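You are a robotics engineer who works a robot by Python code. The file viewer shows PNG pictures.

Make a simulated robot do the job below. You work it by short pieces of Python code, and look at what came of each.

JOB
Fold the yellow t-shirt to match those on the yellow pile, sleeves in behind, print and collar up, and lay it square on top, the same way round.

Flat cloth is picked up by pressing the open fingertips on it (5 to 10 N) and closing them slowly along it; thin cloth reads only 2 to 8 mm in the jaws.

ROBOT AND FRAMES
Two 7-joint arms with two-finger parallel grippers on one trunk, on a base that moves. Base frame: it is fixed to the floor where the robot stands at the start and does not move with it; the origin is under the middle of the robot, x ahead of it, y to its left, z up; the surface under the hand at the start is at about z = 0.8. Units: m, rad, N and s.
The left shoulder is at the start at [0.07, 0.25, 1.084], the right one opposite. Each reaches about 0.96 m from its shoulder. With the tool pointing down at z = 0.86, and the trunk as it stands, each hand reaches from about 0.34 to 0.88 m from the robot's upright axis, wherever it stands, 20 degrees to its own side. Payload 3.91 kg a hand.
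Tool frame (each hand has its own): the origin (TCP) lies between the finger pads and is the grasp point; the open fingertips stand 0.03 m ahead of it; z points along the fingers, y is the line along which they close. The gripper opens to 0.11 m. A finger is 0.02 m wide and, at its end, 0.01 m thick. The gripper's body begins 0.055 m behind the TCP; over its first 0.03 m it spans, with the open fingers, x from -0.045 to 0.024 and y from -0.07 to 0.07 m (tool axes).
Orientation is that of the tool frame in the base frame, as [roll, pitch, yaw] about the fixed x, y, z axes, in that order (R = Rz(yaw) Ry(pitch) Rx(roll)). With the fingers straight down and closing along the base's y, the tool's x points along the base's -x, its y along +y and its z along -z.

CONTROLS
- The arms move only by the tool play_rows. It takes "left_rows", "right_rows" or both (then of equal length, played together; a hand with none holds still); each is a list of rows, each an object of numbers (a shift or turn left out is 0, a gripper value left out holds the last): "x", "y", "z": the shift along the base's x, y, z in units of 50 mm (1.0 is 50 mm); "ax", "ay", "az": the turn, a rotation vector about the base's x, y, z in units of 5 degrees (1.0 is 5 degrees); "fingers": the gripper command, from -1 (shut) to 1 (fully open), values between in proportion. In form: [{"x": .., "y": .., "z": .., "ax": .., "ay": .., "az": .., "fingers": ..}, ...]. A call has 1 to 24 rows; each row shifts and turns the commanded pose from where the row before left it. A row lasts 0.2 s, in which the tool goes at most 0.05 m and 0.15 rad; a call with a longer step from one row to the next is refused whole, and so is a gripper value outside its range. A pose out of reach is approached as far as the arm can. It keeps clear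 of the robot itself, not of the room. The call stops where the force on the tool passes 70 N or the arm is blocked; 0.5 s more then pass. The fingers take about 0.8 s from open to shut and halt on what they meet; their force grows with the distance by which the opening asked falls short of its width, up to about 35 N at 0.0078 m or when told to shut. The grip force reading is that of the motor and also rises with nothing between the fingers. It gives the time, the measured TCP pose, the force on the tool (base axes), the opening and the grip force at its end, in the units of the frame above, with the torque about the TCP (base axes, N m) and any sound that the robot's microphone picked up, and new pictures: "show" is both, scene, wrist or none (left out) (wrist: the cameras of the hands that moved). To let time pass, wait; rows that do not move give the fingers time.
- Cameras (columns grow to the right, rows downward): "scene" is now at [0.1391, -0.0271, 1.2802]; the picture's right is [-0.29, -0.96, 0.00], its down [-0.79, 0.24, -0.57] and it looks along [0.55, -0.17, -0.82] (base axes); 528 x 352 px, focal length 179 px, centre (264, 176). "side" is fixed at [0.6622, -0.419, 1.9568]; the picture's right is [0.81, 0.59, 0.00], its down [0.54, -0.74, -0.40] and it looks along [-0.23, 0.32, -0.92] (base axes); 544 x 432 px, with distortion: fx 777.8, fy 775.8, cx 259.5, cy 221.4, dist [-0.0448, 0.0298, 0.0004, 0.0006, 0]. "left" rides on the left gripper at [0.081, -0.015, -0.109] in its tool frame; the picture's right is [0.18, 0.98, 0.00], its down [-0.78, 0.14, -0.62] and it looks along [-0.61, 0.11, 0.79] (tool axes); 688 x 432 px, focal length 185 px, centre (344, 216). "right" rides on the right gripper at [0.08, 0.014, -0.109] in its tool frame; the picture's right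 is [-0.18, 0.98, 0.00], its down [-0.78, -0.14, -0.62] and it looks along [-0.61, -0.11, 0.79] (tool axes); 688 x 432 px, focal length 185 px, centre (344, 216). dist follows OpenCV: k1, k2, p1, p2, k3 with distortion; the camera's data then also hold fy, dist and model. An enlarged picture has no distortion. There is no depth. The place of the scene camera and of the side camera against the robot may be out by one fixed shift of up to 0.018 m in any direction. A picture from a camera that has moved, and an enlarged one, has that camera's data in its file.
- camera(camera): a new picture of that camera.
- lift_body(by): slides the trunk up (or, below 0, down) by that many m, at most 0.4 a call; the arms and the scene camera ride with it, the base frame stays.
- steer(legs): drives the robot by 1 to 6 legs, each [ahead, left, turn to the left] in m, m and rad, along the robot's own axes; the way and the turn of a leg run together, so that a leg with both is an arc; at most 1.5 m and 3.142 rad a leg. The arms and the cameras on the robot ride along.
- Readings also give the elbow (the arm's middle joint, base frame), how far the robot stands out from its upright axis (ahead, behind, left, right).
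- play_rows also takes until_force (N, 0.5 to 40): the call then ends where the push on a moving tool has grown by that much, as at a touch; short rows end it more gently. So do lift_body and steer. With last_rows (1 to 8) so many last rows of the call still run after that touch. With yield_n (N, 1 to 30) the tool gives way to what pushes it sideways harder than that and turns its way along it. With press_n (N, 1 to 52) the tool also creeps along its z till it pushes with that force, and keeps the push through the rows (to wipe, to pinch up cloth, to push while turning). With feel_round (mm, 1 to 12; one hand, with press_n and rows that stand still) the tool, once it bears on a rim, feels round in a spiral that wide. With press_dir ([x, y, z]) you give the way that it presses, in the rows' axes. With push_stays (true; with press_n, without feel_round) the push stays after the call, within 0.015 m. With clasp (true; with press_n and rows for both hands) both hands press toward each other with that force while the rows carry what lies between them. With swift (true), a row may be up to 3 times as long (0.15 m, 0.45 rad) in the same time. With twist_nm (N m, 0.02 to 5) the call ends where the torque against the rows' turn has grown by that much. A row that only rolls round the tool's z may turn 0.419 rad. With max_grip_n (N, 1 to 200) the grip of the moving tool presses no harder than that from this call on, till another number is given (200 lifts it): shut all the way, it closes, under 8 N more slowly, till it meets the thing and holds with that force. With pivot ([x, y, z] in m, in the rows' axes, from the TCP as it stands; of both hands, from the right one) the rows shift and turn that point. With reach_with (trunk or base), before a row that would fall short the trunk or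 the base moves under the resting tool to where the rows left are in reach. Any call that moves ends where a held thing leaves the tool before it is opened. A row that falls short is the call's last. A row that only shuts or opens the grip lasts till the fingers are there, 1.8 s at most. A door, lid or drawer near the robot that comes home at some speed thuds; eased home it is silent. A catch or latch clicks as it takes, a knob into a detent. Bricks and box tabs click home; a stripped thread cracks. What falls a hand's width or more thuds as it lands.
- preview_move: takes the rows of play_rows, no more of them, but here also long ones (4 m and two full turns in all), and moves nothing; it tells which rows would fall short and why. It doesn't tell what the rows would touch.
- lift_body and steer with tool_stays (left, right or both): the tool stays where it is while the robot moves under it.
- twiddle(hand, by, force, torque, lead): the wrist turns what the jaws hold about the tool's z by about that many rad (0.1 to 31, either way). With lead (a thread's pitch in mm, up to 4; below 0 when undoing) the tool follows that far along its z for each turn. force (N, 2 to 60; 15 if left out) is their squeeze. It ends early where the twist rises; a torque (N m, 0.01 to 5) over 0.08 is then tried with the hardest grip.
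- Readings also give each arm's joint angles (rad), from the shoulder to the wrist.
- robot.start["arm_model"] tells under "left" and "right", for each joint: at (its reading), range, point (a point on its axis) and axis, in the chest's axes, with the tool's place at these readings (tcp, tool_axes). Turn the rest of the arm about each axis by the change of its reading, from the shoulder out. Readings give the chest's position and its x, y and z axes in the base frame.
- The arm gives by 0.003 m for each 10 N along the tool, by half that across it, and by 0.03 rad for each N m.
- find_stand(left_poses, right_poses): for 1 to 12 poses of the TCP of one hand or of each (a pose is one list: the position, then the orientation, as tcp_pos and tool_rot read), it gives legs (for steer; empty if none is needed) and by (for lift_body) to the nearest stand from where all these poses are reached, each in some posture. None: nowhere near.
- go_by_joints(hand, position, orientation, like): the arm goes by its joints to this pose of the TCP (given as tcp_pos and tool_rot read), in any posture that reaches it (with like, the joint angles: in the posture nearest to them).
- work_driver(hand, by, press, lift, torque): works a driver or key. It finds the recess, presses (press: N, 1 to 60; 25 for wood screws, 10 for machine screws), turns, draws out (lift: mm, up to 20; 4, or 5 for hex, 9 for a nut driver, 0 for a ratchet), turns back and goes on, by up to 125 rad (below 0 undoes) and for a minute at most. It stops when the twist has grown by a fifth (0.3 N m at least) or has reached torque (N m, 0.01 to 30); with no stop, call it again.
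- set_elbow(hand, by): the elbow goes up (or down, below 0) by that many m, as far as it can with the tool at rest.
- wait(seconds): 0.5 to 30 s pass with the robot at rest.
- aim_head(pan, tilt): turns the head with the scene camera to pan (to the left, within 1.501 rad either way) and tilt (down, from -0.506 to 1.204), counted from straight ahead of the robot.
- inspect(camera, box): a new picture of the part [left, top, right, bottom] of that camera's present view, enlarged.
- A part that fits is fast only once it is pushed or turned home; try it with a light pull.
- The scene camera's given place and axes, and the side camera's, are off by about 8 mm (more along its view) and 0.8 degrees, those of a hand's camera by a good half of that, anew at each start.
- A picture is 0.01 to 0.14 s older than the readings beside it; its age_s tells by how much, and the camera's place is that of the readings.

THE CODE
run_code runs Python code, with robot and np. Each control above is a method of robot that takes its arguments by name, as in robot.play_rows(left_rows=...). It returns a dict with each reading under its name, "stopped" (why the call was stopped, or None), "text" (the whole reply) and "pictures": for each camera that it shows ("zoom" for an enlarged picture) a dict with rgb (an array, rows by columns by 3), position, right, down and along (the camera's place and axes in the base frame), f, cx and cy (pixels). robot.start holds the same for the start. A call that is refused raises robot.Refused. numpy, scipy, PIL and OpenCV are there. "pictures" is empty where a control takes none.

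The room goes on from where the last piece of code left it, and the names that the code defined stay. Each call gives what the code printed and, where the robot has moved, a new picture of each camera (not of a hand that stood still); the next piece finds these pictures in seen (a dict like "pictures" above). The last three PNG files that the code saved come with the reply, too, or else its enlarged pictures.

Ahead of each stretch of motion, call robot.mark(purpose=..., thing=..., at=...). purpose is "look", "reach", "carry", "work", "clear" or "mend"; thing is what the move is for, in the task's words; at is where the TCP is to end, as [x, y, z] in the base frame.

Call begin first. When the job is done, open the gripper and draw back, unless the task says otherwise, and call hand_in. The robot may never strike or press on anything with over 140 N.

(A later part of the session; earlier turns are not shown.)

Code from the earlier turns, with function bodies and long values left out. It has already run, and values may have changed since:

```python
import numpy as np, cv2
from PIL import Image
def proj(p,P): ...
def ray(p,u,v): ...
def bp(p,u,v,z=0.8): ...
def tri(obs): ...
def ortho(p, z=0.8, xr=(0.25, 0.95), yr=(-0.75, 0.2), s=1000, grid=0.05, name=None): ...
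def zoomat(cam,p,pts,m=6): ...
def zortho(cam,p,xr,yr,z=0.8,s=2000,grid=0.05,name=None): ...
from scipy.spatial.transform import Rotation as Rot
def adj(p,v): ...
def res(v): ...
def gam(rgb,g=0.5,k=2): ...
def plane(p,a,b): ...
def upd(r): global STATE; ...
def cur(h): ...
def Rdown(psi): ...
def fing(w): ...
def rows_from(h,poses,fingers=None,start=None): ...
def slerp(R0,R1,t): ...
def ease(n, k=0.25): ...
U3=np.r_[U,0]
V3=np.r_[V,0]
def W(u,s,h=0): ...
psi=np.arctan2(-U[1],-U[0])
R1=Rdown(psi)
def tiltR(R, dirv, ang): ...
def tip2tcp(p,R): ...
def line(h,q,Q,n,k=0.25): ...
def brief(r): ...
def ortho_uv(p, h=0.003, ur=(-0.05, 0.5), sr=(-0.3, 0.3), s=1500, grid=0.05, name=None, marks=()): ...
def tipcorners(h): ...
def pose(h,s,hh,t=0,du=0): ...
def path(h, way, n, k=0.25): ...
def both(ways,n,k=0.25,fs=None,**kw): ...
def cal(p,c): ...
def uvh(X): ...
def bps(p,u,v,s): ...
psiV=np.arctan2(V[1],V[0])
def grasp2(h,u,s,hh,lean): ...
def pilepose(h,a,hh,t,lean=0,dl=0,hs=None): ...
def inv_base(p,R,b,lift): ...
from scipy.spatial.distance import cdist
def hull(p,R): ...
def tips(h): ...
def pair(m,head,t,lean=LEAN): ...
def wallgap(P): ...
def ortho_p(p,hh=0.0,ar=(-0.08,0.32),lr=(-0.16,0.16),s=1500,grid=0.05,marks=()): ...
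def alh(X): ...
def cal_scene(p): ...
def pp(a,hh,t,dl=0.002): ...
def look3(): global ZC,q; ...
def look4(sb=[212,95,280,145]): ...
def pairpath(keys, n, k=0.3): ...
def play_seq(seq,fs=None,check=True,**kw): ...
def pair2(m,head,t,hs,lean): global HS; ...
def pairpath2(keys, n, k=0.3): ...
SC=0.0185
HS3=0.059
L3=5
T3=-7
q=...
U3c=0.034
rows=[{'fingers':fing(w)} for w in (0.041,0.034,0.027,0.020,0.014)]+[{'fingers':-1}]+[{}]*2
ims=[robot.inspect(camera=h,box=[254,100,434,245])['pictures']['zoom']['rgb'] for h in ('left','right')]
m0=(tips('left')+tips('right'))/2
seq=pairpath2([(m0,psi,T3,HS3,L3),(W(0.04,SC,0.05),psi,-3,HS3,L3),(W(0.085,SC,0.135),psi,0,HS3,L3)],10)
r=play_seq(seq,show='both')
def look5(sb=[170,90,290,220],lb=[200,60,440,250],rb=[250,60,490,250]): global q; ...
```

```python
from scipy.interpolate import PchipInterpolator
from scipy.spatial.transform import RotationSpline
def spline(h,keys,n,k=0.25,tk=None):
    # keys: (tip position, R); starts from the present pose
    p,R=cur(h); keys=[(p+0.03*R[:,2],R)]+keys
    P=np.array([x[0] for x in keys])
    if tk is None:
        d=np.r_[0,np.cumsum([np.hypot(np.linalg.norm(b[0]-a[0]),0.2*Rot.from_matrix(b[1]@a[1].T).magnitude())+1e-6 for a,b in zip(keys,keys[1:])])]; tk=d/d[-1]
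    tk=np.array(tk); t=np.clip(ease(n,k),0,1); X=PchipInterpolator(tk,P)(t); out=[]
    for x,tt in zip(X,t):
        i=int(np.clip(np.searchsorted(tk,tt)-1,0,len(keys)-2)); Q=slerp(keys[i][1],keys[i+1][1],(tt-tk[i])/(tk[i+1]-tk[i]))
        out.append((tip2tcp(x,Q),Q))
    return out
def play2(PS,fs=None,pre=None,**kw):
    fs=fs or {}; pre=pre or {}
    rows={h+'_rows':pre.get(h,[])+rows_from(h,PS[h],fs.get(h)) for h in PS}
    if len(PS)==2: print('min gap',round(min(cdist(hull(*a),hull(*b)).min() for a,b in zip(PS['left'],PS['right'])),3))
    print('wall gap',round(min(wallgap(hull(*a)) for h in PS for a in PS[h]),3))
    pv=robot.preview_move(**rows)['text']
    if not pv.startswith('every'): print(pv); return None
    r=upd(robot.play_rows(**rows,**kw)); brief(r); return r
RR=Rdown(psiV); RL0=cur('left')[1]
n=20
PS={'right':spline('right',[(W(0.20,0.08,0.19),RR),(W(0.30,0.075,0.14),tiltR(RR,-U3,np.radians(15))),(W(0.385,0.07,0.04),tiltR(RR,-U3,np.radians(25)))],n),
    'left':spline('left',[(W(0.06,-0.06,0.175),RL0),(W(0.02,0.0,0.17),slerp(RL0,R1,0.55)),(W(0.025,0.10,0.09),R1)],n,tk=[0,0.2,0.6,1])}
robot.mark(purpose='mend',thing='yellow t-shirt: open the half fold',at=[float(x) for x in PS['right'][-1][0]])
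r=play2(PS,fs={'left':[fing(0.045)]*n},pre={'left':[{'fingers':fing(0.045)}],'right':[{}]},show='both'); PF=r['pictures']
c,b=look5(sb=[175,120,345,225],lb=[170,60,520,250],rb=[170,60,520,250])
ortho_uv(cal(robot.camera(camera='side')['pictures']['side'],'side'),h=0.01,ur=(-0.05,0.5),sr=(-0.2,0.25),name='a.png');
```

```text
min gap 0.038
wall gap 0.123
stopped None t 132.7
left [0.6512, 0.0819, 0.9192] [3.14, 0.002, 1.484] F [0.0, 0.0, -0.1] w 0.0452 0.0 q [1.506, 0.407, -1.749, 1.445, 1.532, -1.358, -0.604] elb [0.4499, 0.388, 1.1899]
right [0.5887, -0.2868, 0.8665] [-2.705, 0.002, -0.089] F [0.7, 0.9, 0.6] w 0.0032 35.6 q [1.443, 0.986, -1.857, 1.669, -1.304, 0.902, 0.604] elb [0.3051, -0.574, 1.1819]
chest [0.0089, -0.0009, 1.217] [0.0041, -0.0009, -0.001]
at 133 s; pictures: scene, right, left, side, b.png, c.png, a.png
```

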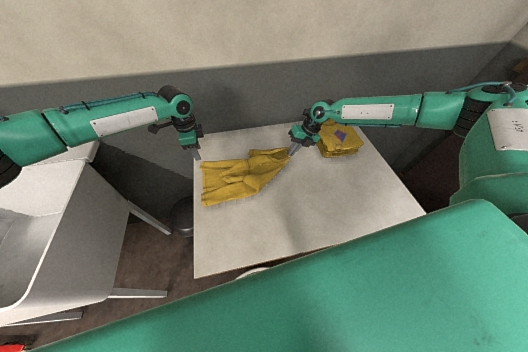

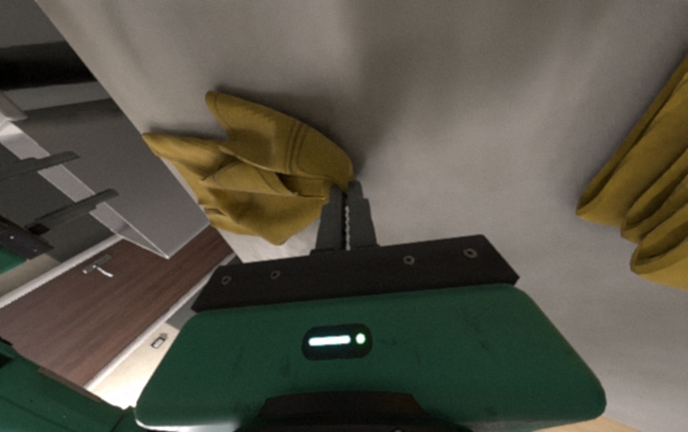

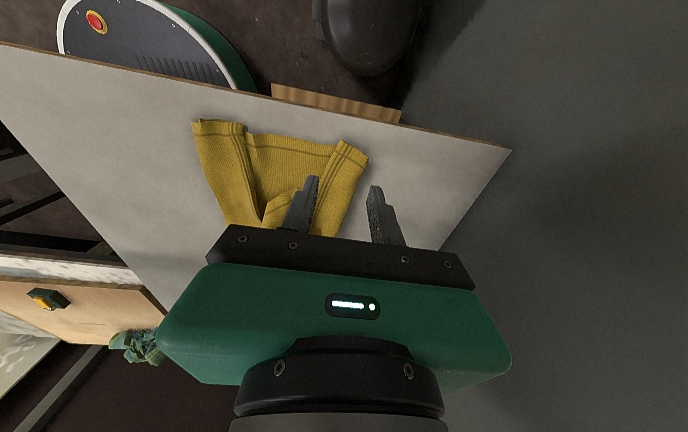

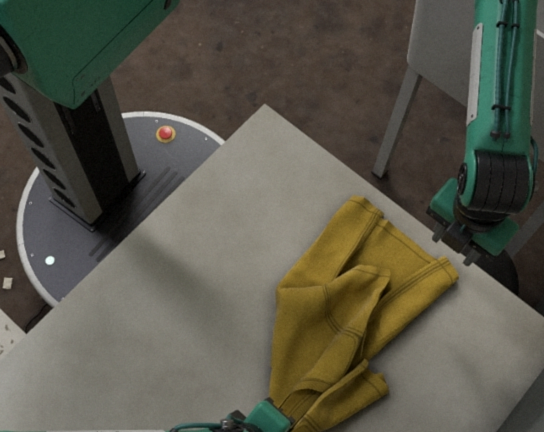

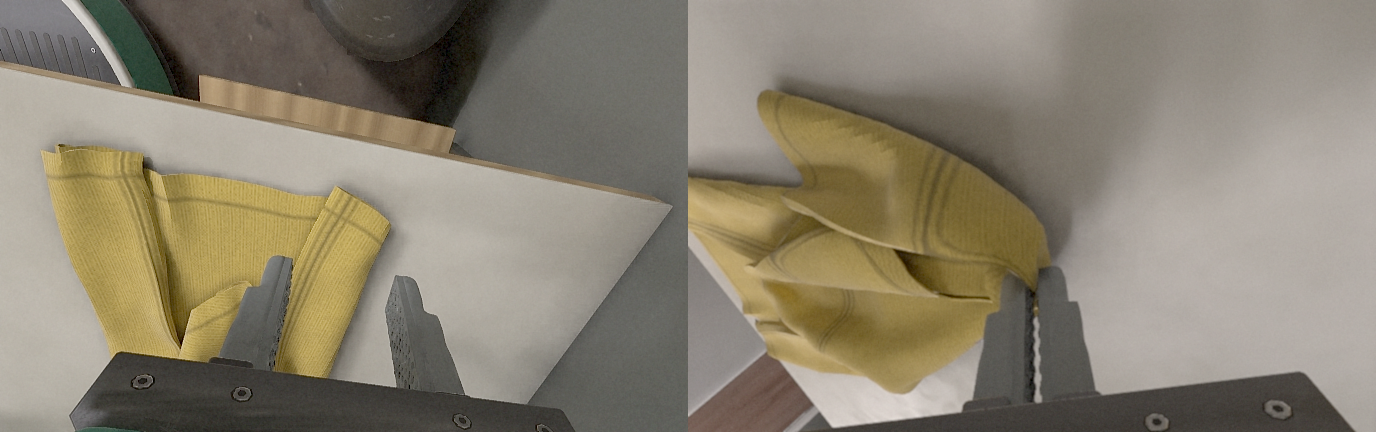

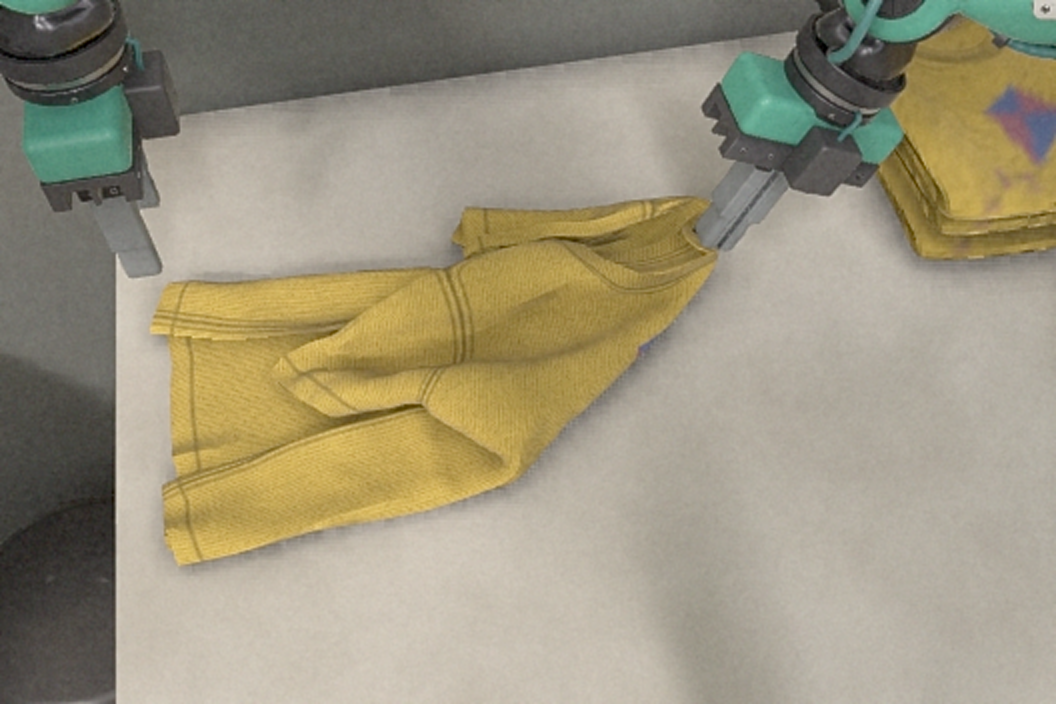

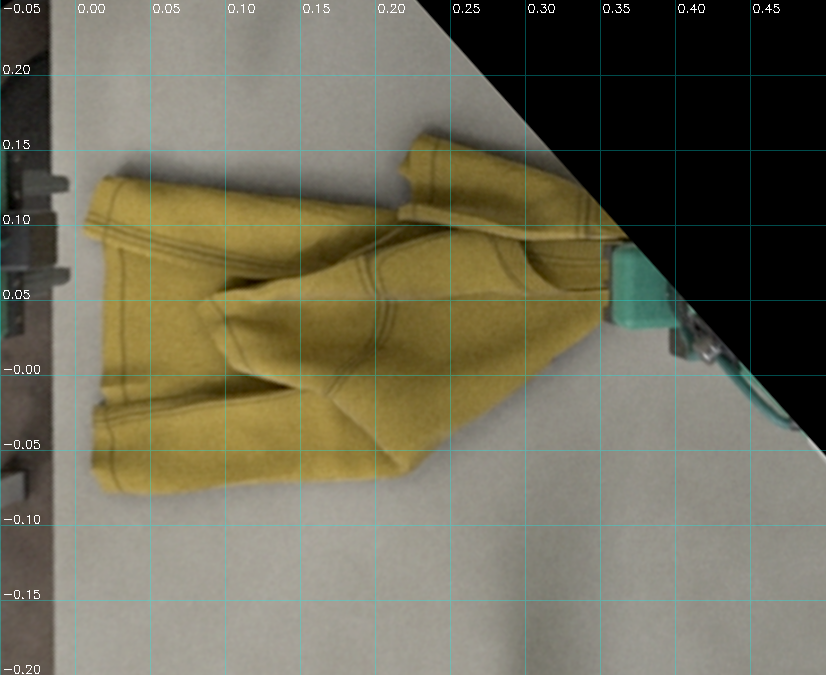

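```python
ortho_uv(PF['left'],h=-0.002,ur=(-0.04,0.25),sr=(-0.12,0.2),s=2400,marks=tipcorners('left'),name='a.png');
print(np.round(uvh(tips('left')),4),np.round(uvh(tips('right')),4))
```

```text
[0.0249 0.0993 0.0892] [0.3849 0.07   0.0393]
at 133 s; pictures: a.png
```

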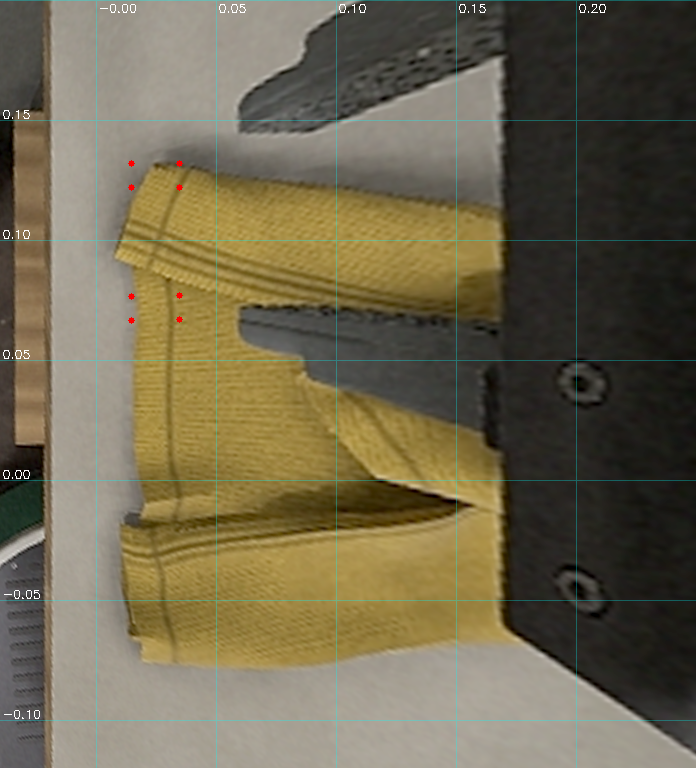

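```python
def pinch(hands,w0,N=7,show='wrist'):
    ws=list(np.arange(w0-0.007,0.0125,-0.007))
    rows=[{}]*4
    r=upd(robot.play_rows(**{h+'_rows':rows for h in hands},press_n=N)); print('pressed',[(r[h+'_tcp_pos'],r[h+'_wrist_force']) for h in hands])
    rows=[{}]+[{'fingers':fing(w)} for w in ws]+[{'fingers':-1}]+[{}]
    r=upd(robot.play_rows(**{h+'_rows':rows for h in hands},press_n=N,show=show)); brief(r); return r
robot.mark(purpose='mend',thing="yellow t-shirt: take the hem's far corner",at=[float(x) for x in tip2tcp(W(0.04,0.104,0.002),R1)])
r=play2({'left':spline('left',[(W(0.04,0.104,0.006),R1)],6)})
r=pinch(['left'],0.045)
Image.fromarray(gam(robot.inspect(camera='left',box=[254,100,434,245])['pictures']['zoom']['rgb'],0.6,1)).save('b.png')
```

```text
wall gap 0.12
stopped None t 134.2
left [0.6546, 0.0664, 0.8355] [3.14, 0.002, 1.484] F [-0.1, 0.2, 0.0] w 0.0452 0.1 q [1.388, 0.332, -1.791, 1.325, 1.461, -1.255, -0.623] elb [0.453, 0.36, 1.1441]
right [0.5882, -0.2863, 0.8668] [-2.705, 0.002, -0.089] F [0.7, 1.1, 0.8] w 0.0032 35.0 q [1.443, 0.986, -1.857, 1.672, -1.306, 0.901, 0.607] elb [0.3051, -0.574, 1.1819]
chest [0.0087, -0.0012, 1.2179] [0.0041, -0.0009, -0.001]
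pressed [([0.6549, 0.0661, 0.8308], [-0.7, 0.2, 7.0])]
stopped None t 142.4
left [0.655, 0.0656, 0.8308] [3.138, 0.001, 1.475] F [0.3, 0.0, 7.6] w 0.008 7.1 q [1.377, 0.328, -1.787, 1.314, 1.452, -1.251, -0.635] elb [0.452, 0.3581, 1.14]
right [0.5881, -0.2864, 0.8668] [-2.705, 0.002, -0.089] F [0.7, 1.1, 0.6] w 0.0032 35.2 q [1.443, 0.984, -1.857, 1.67, -1.306, 0.901, 0.606] elb [0.3051, -0.574, 1.1819]
chest [0.0084, -0.0014, 1.2178] [0.0041, -0.0009, -0.001]
at 142 s; pictures: scene, left, side, b.png
```

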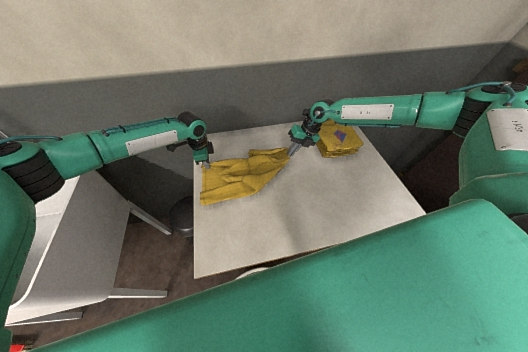

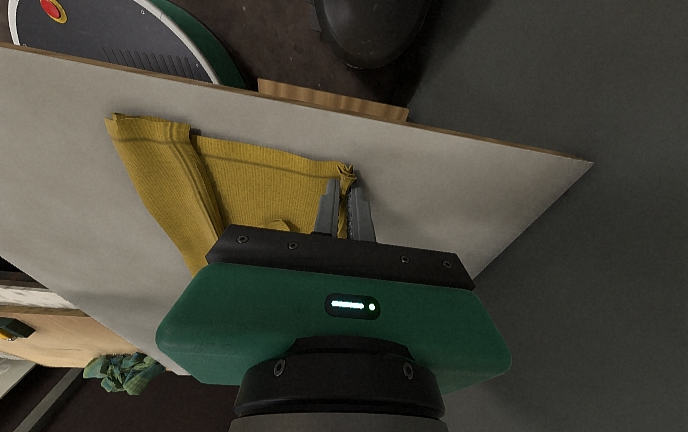

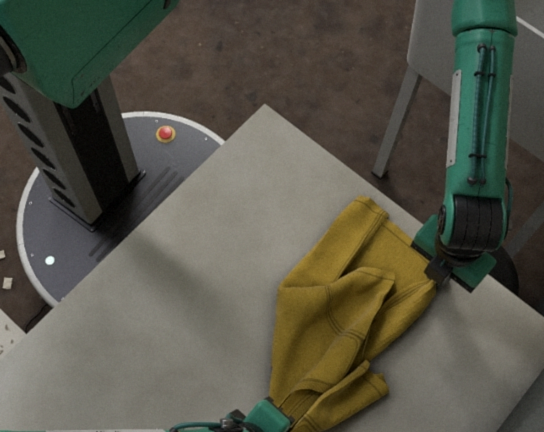

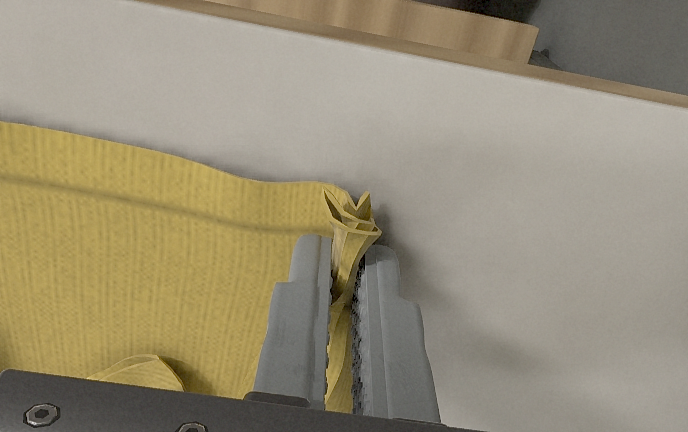

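```python
print(np.round(uvh(tips('left')),4), np.round(uvh(tips('right')),4))
RR30=tiltR(RR,-U3,np.radians(32))
n=18
PS={'left':spline('left',[(W(0.04,0.105,0.07),R1),(W(0.04,0.12,0.2),R1),(W(0.04,0.15,0.36),R1)],n,tk=[0,0.2,0.55,1]),
    'right':spline('right',[(W(0.40,0.085,0.08),RR30),(W(0.408,0.12,0.2),RR30),(W(0.408,0.15,0.36),RR30)],n,tk=[0,0.2,0.55,1])}
robot.mark(purpose='mend',thing='yellow t-shirt: hang it by the far side so the near side falls open',at=[float(x) for x in PS['left'][-1][0]])
r=play2(PS,show='both')
if r is not None:
    PG=r['pictures']; c,b=look5(sb=[140,20,360,200],lb=[220,60,470,250],rb=[170,40,470,250])
```

```text
[0.0407 0.1046 0.0008] [0.3846 0.0694 0.0396]
min gap 0.249
wall gap 0.064
stopped None t 146.7
left [0.7007, 0.0627, 1.1864] [3.141, -0.003, 1.487] F [-0.1, -0.4, -0.3] w 0.0074 5.5 q [1.827, 0.276, -1.569, 1.157, 1.765, -1.733, -0.754] elb [0.4531, 0.337, 1.3159]
right [0.6667, -0.321, 1.1851] [-2.581, -0.007, -0.087] F [1.0, 1.7, 0.6] w 0.0032 34.7 q [1.843, 0.937, -1.641, 1.391, -0.969, 1.44, 0.55] elb [0.315, -0.5621, 1.283]
chest [0.0094, -0.0016, 1.2159] [0.0041, -0.0009, -0.001]
at 147 s; pictures: scene, right, left, side, b.png, c.png
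```

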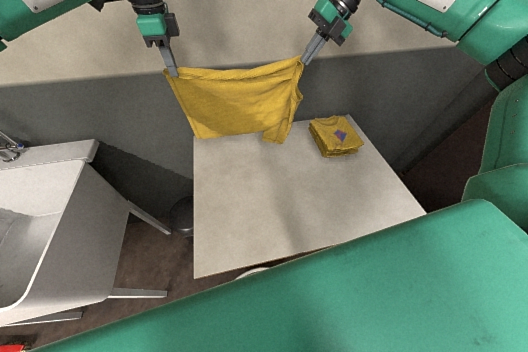

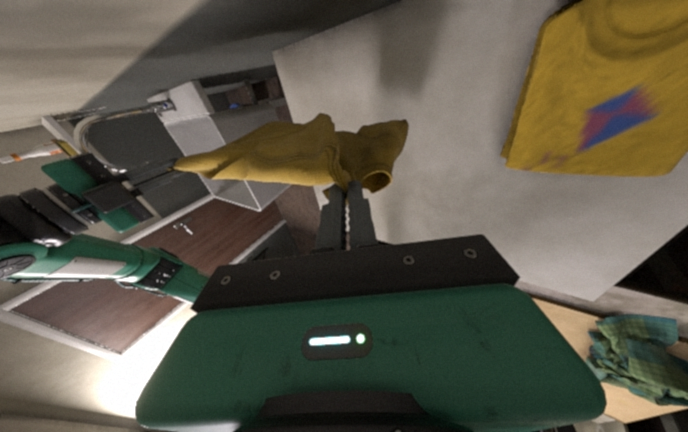

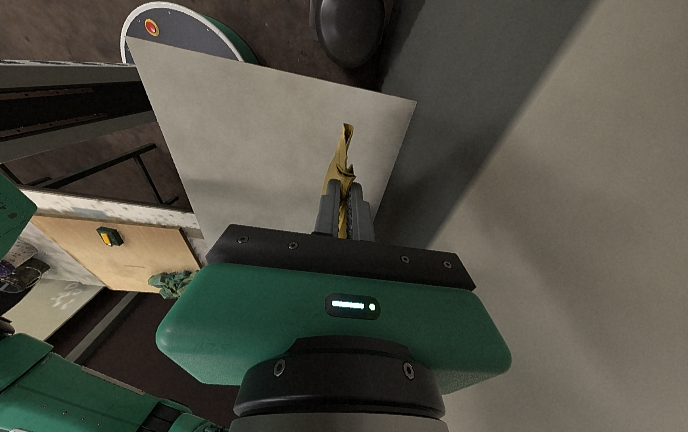

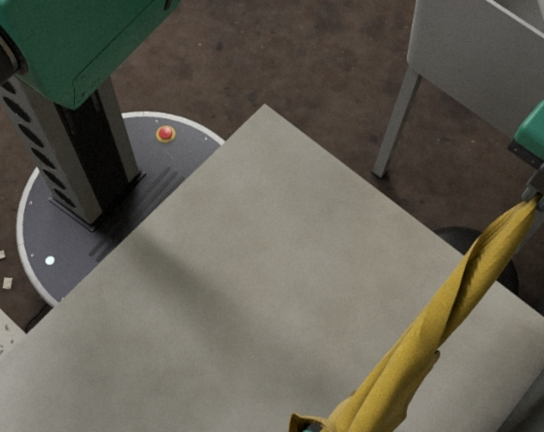

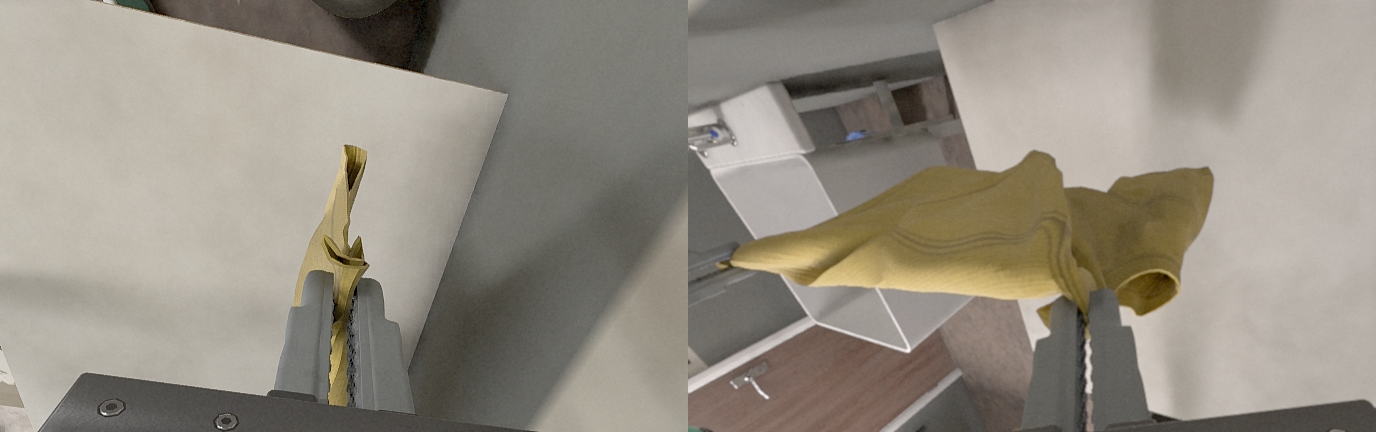

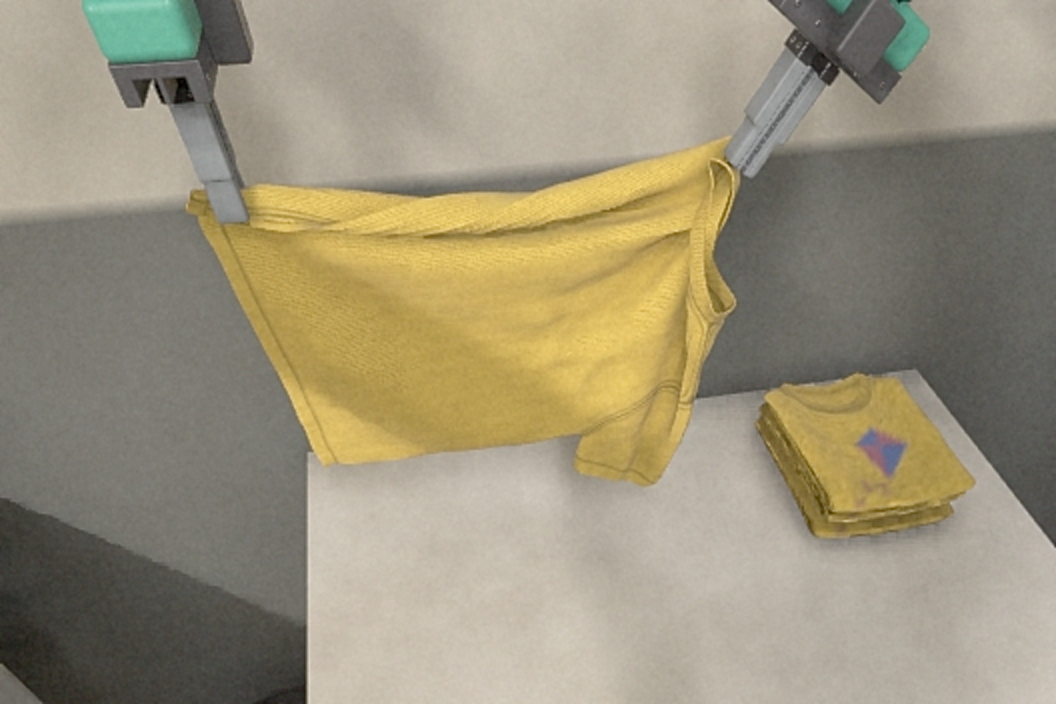

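```python
for nme,(a,b_) in [('sleeve tip',(655,484)),('cuff low',(577,470)),('hem A',(325,465)),('armpit',(582,433)),('collar A',(733,305))]:
    print(nme,np.round(uvh(bps(q,a/2,b_/2,0.15)),3))
RRin=tiltR(R1,-U3,np.radians(55))
n=15
PS={'left':spline('left',[(W(0.04,0.165,0.345),R1)],n),
    'right':spline('right',[(W(0.411,0.16,0.335),tiltR(Rdown(psiV+np.pi/4),-U3,np.radians(42))),(W(0.413,0.165,0.315),RRin)],n)}
r=play2(PS,show='both')
if r is not None:
    PG=r['pictures']; c,b=look5(sb=[140,20,360,200],lb=[220,60,470,250],rb=[200,0,500,250])
```

```text
sleeve tip [0.375 0.15  0.023]
cuff low [0.283 0.15  0.063]
hem A [0.031 0.15  0.12 ]
armpit [0.288 0.15  0.115]
collar A [0.427 0.15  0.24 ]
min gap 0.287
wall gap 0.056
stopped None t 150.6
left [0.7149, 0.0605, 1.1752] [3.142, -0.004, 1.478] F [-0.2, -0.5, -0.3] w 0.0074 4.9 q [1.803, 0.251, -1.576, 1.103, 1.744, -1.717, -0.796] elb [0.4569, 0.328, 1.3109]
right [0.6791, -0.3346, 1.1318] [-3.137, -0.962, 1.47] F [1.3, 2.3, 1.2] w 0.003 35.5 q [1.428, 0.997, -1.279, 1.319, -0.799, 1.339, -1.218] elb [0.3031, -0.5769, 1.193]
chest [0.0094, -0.0016, 1.2204] [0.0041, -0.0009, -0.001]
at 151 s; pictures: scene, right, left, side, b.png, c.png
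```

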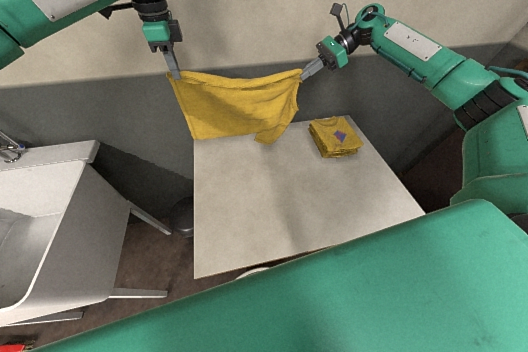

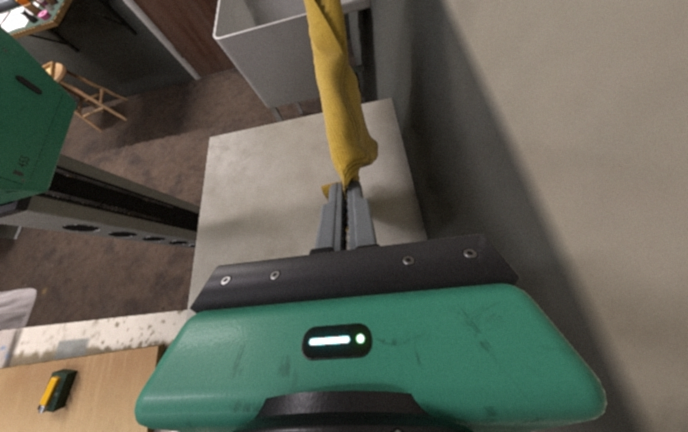

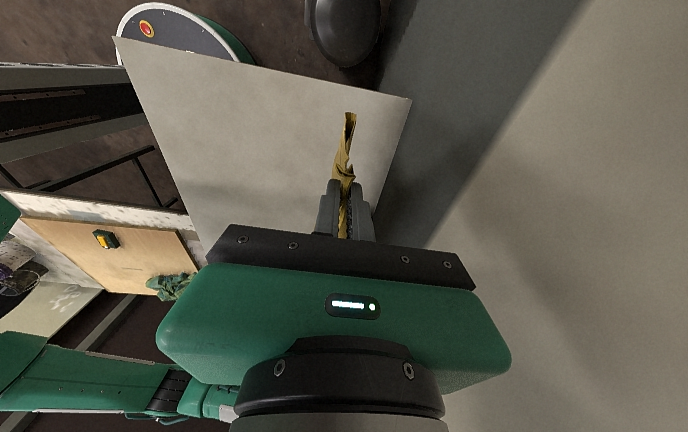

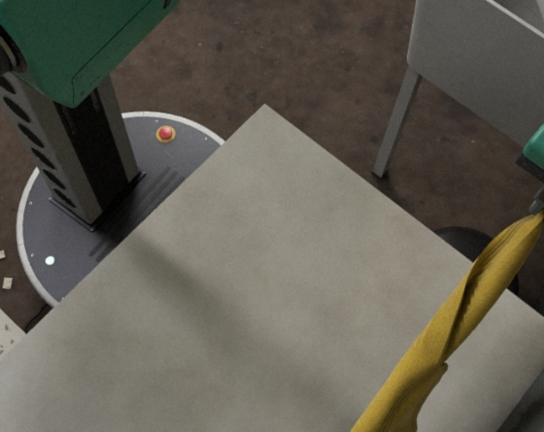

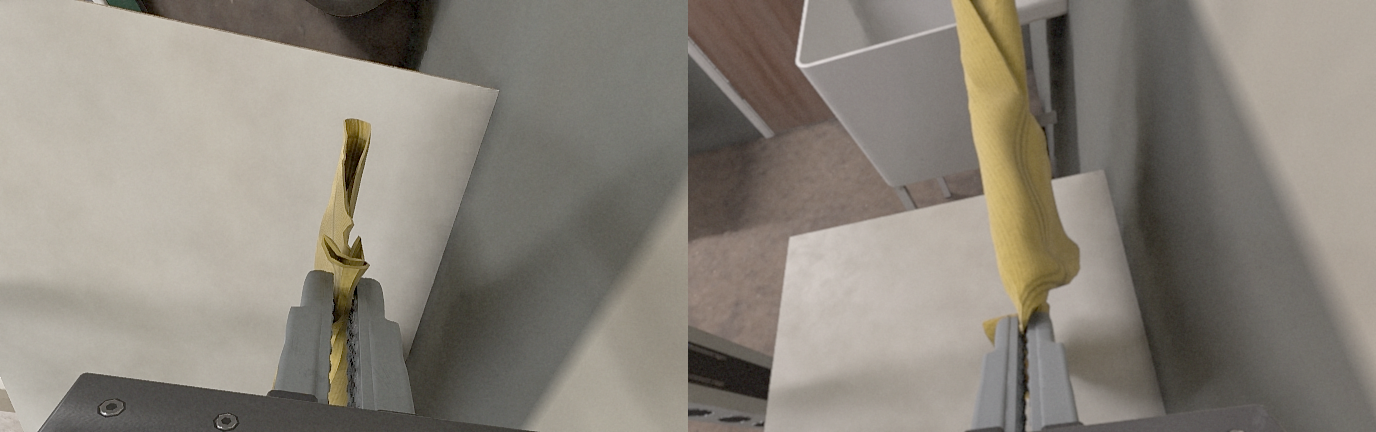

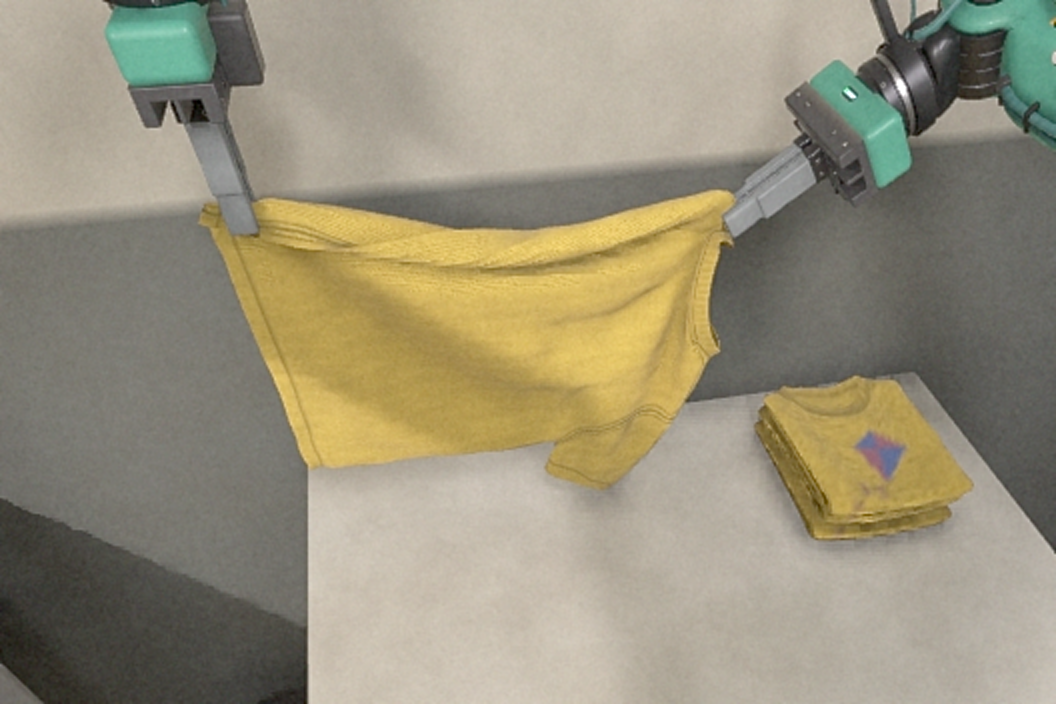

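```python
n=24
RL25=tiltR(R1,V3,np.radians(25)); RRin2=tiltR(R1,-U3,np.radians(48))
PS={'left':spline('left',[(W(0.04,0.10,0.305),R1),(W(0.04,-0.04,0.17),slerp(R1,RL25,0.5)),(W(0.04,-0.165,0.035),RL25)],n,k=0.2,tk=[0,0.17,0.6,1]),
    'right':spline('right',[(W(0.425,0.10,0.28),RRin),(W(0.427,-0.03,0.15),RRin),(W(0.427,-0.15,0.03),RRin2)],n,k=0.2,tk=[0,0.17,0.6,1])}
print('lowest hull z',min(hull(*a)[:,2].min() for h in PS for a in PS[h]))
robot.mark(purpose='mend',thing='yellow t-shirt: lay it flat again, print up',at=[float(x) for x in PS['left'][-1][0]])
r=play2(PS,show='both')
if r is not None:
    PG=r['pictures']; c,b=look5(sb=[170,110,350,250],lb=[280,60,600,260],rb=[250,0,600,260])
    ortho_uv(cal(robot.camera(camera='side')['pictures']['side'],'side'),h=0.005,ur=(-0.05,0.5),sr=(-0.22,0.25),name='a.png');
```

```text
lowest hull z 0.8530645132984276
min gap 0.378
wall gap 0.064
stopped None t 156.9
left [0.3743, 0.0925, 0.8625] [2.71, 0.007, 1.475] F [-0.4, -0.3, -0.4] w 0.007 4.2 q [1.326, 0.546, -2.025, 2.391, 0.572, -1.489, 0.363] elb [0.414, 0.44, 1.1269]
right [0.3651, -0.318, 0.8509] [-3.133, -0.839, 1.475] F [1.1, 2.3, 1.2] w 0.003 35.4 q [0.794, 1.492, -1.503, 2.089, -0.944, 0.621, -1.55] elb [0.1081, -0.6481, 1.1849]
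chest [0.0069, -0.0015, 1.2202] [0.0041, -0.0009, -0.001]
at 157 s; pictures: scene, right, left, side, b.png, c.png, a.png
```

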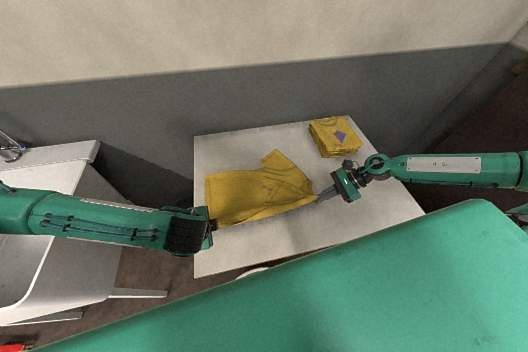

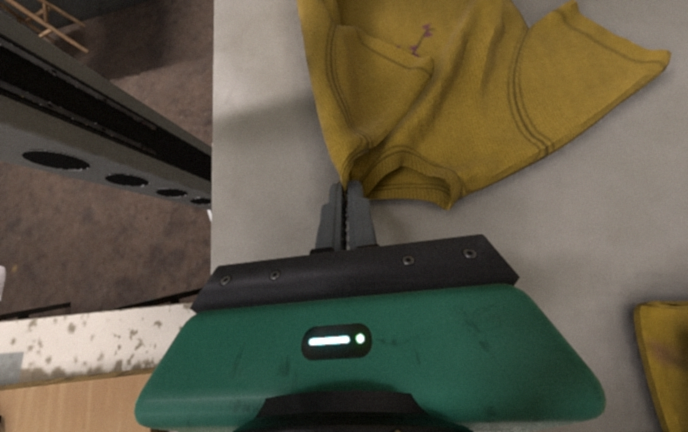

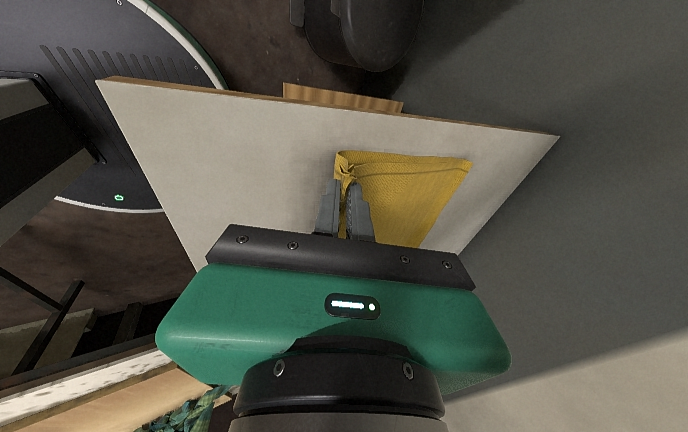

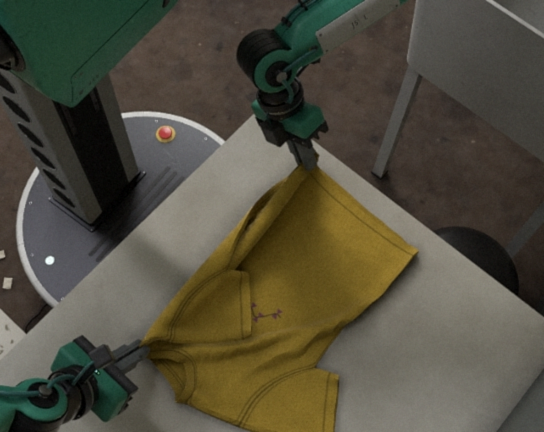

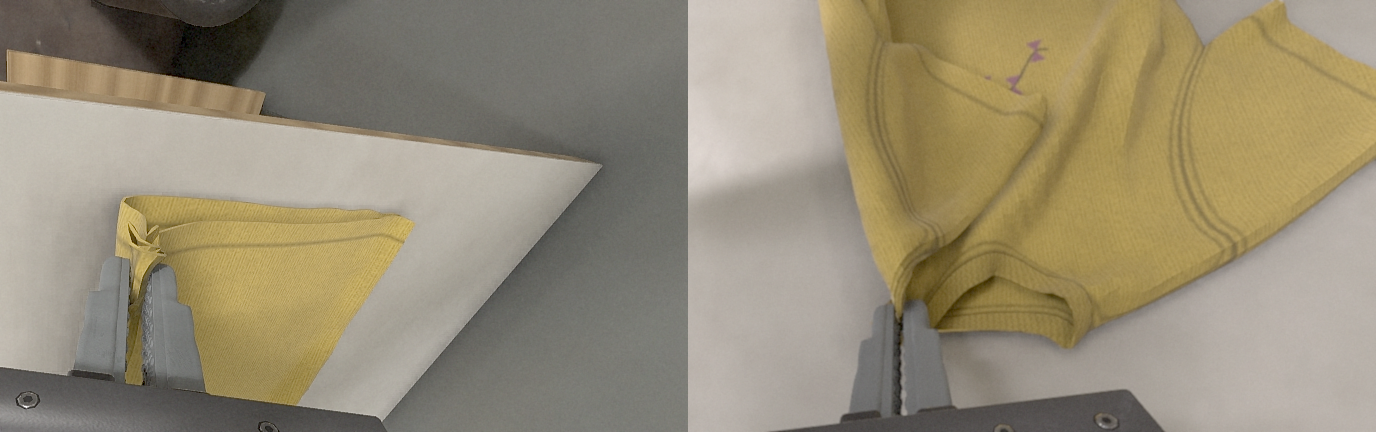

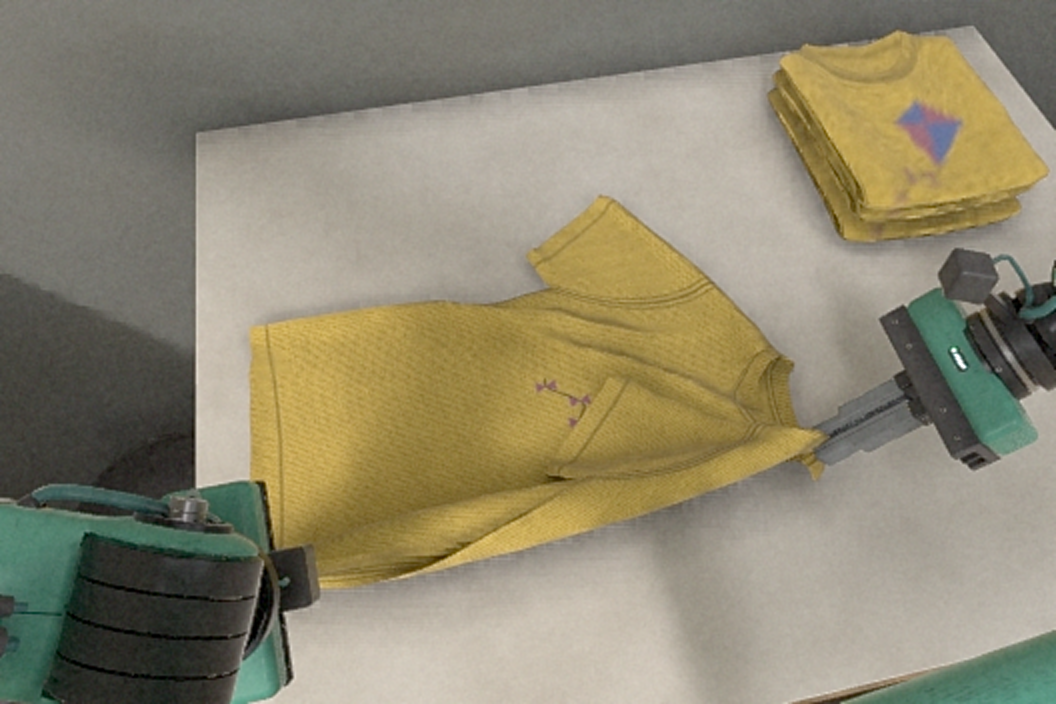

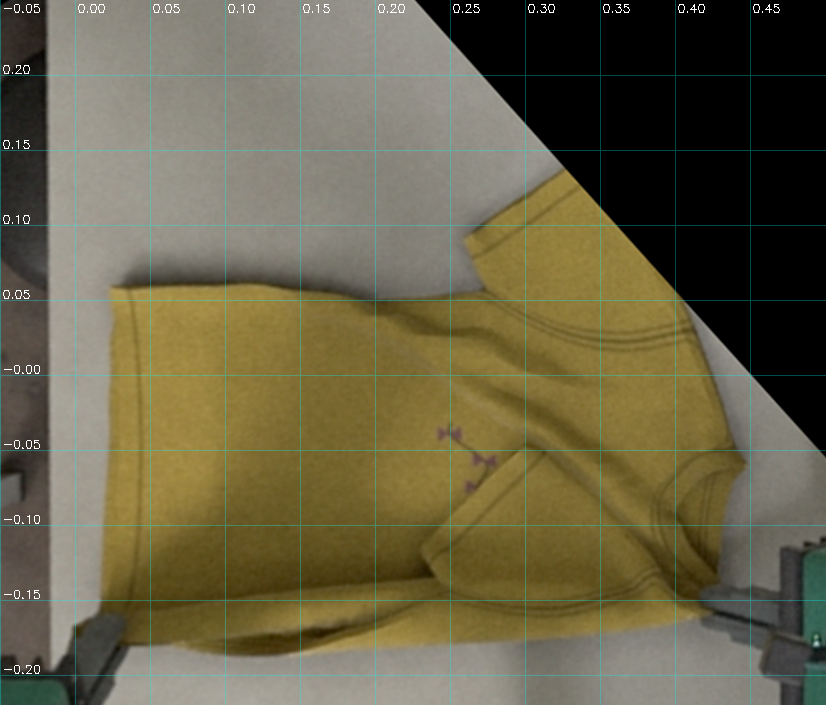

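```python
n=13
tl,tr=tips('left'),tips('right'); RL,RRc=cur('left')[1],cur('right')[1]
PS={'left':spline('left',[(tl-0.035*RL[:,2],RL),(W(0.042,-0.11,0.085),slerp(RL,R1,0.6)),(W(0.045,-0.017,0.045),R1)],n,tk=[0,0.25,0.6,1]),
    'right':spline('right',[(tr-0.04*RRc[:,2],RRc),(W(0.43,-0.09,0.085),slerp(RRc,R1,0.55)),(W(0.398,-0.018,0.045),R1)],n,tk=[0,0.25,0.6,1])}
fs=[fing(min(0.045,0.022+0.005*i)) for i in range(n)]
robot.mark(purpose='mend',thing='yellow t-shirt: take the fold line of the open side',at=[float(x) for x in tip2tcp(W(0.045,-0.017,0),R1)])
r=play2(PS,fs={'left':fs,'right':fs},pre={h:[{'fingers':fing(0.022)}] for h in PS},show='both')
if r is not None:
    PH=r['pictures']
    ims=[ortho_uv(PH['left'],h=-0.006,ur=(-0.03,0.17),sr=(-0.22,0.17),s=2200,marks=tipcorners('left')),ortho_uv(PH['right'],h=0.006,ur=(0.28,0.48),sr=(-0.22,0.17),s=2200,marks=tipcorners('right'))]
    Image.fromarray(np.hstack([i[:858] for i in ims])).save('a.png')
    q=cal_scene(robot.inspect(camera='scene',box=[170,110,350,250])['pictures']['zoom'])
    Image.fromarray(gam(q['rgb'],0.7,2)).save('b.png')
    ortho_uv(cal(robot.camera(camera='side')['pictures']['side'],'side'),h=0.005,ur=(-0.05,0.5),sr=(-0.22,0.25),name='c.png');
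```

```text
min gap 0.199
wall gap 0.241
stopped None t 160.5
left [0.5347, 0.0719, 0.8741] [3.14, -0.003, 1.482] F [-0.2, 0.0, 0.1] w 0.0452 0.1 q [1.426, 0.483, -1.799, 1.794, 1.368, -1.316, -0.304] elb [0.4339, 0.417, 1.1641]
right [0.5017, -0.2793, 0.8751] [-3.138, 0.0, 1.485] F [0.0, 0.2, -0.2] w 0.045 0.1 q [1.152, 0.997, -1.48, 1.991, -1.887, 1.426, -0.482] elb [0.2848, -0.5759, 1.1268]
chest [0.0088, -0.001, 1.2207] [0.0041, -0.0009, -0.001]
at 160 s; pictures: scene, right, left, side, a.png, b.png, c.png
```

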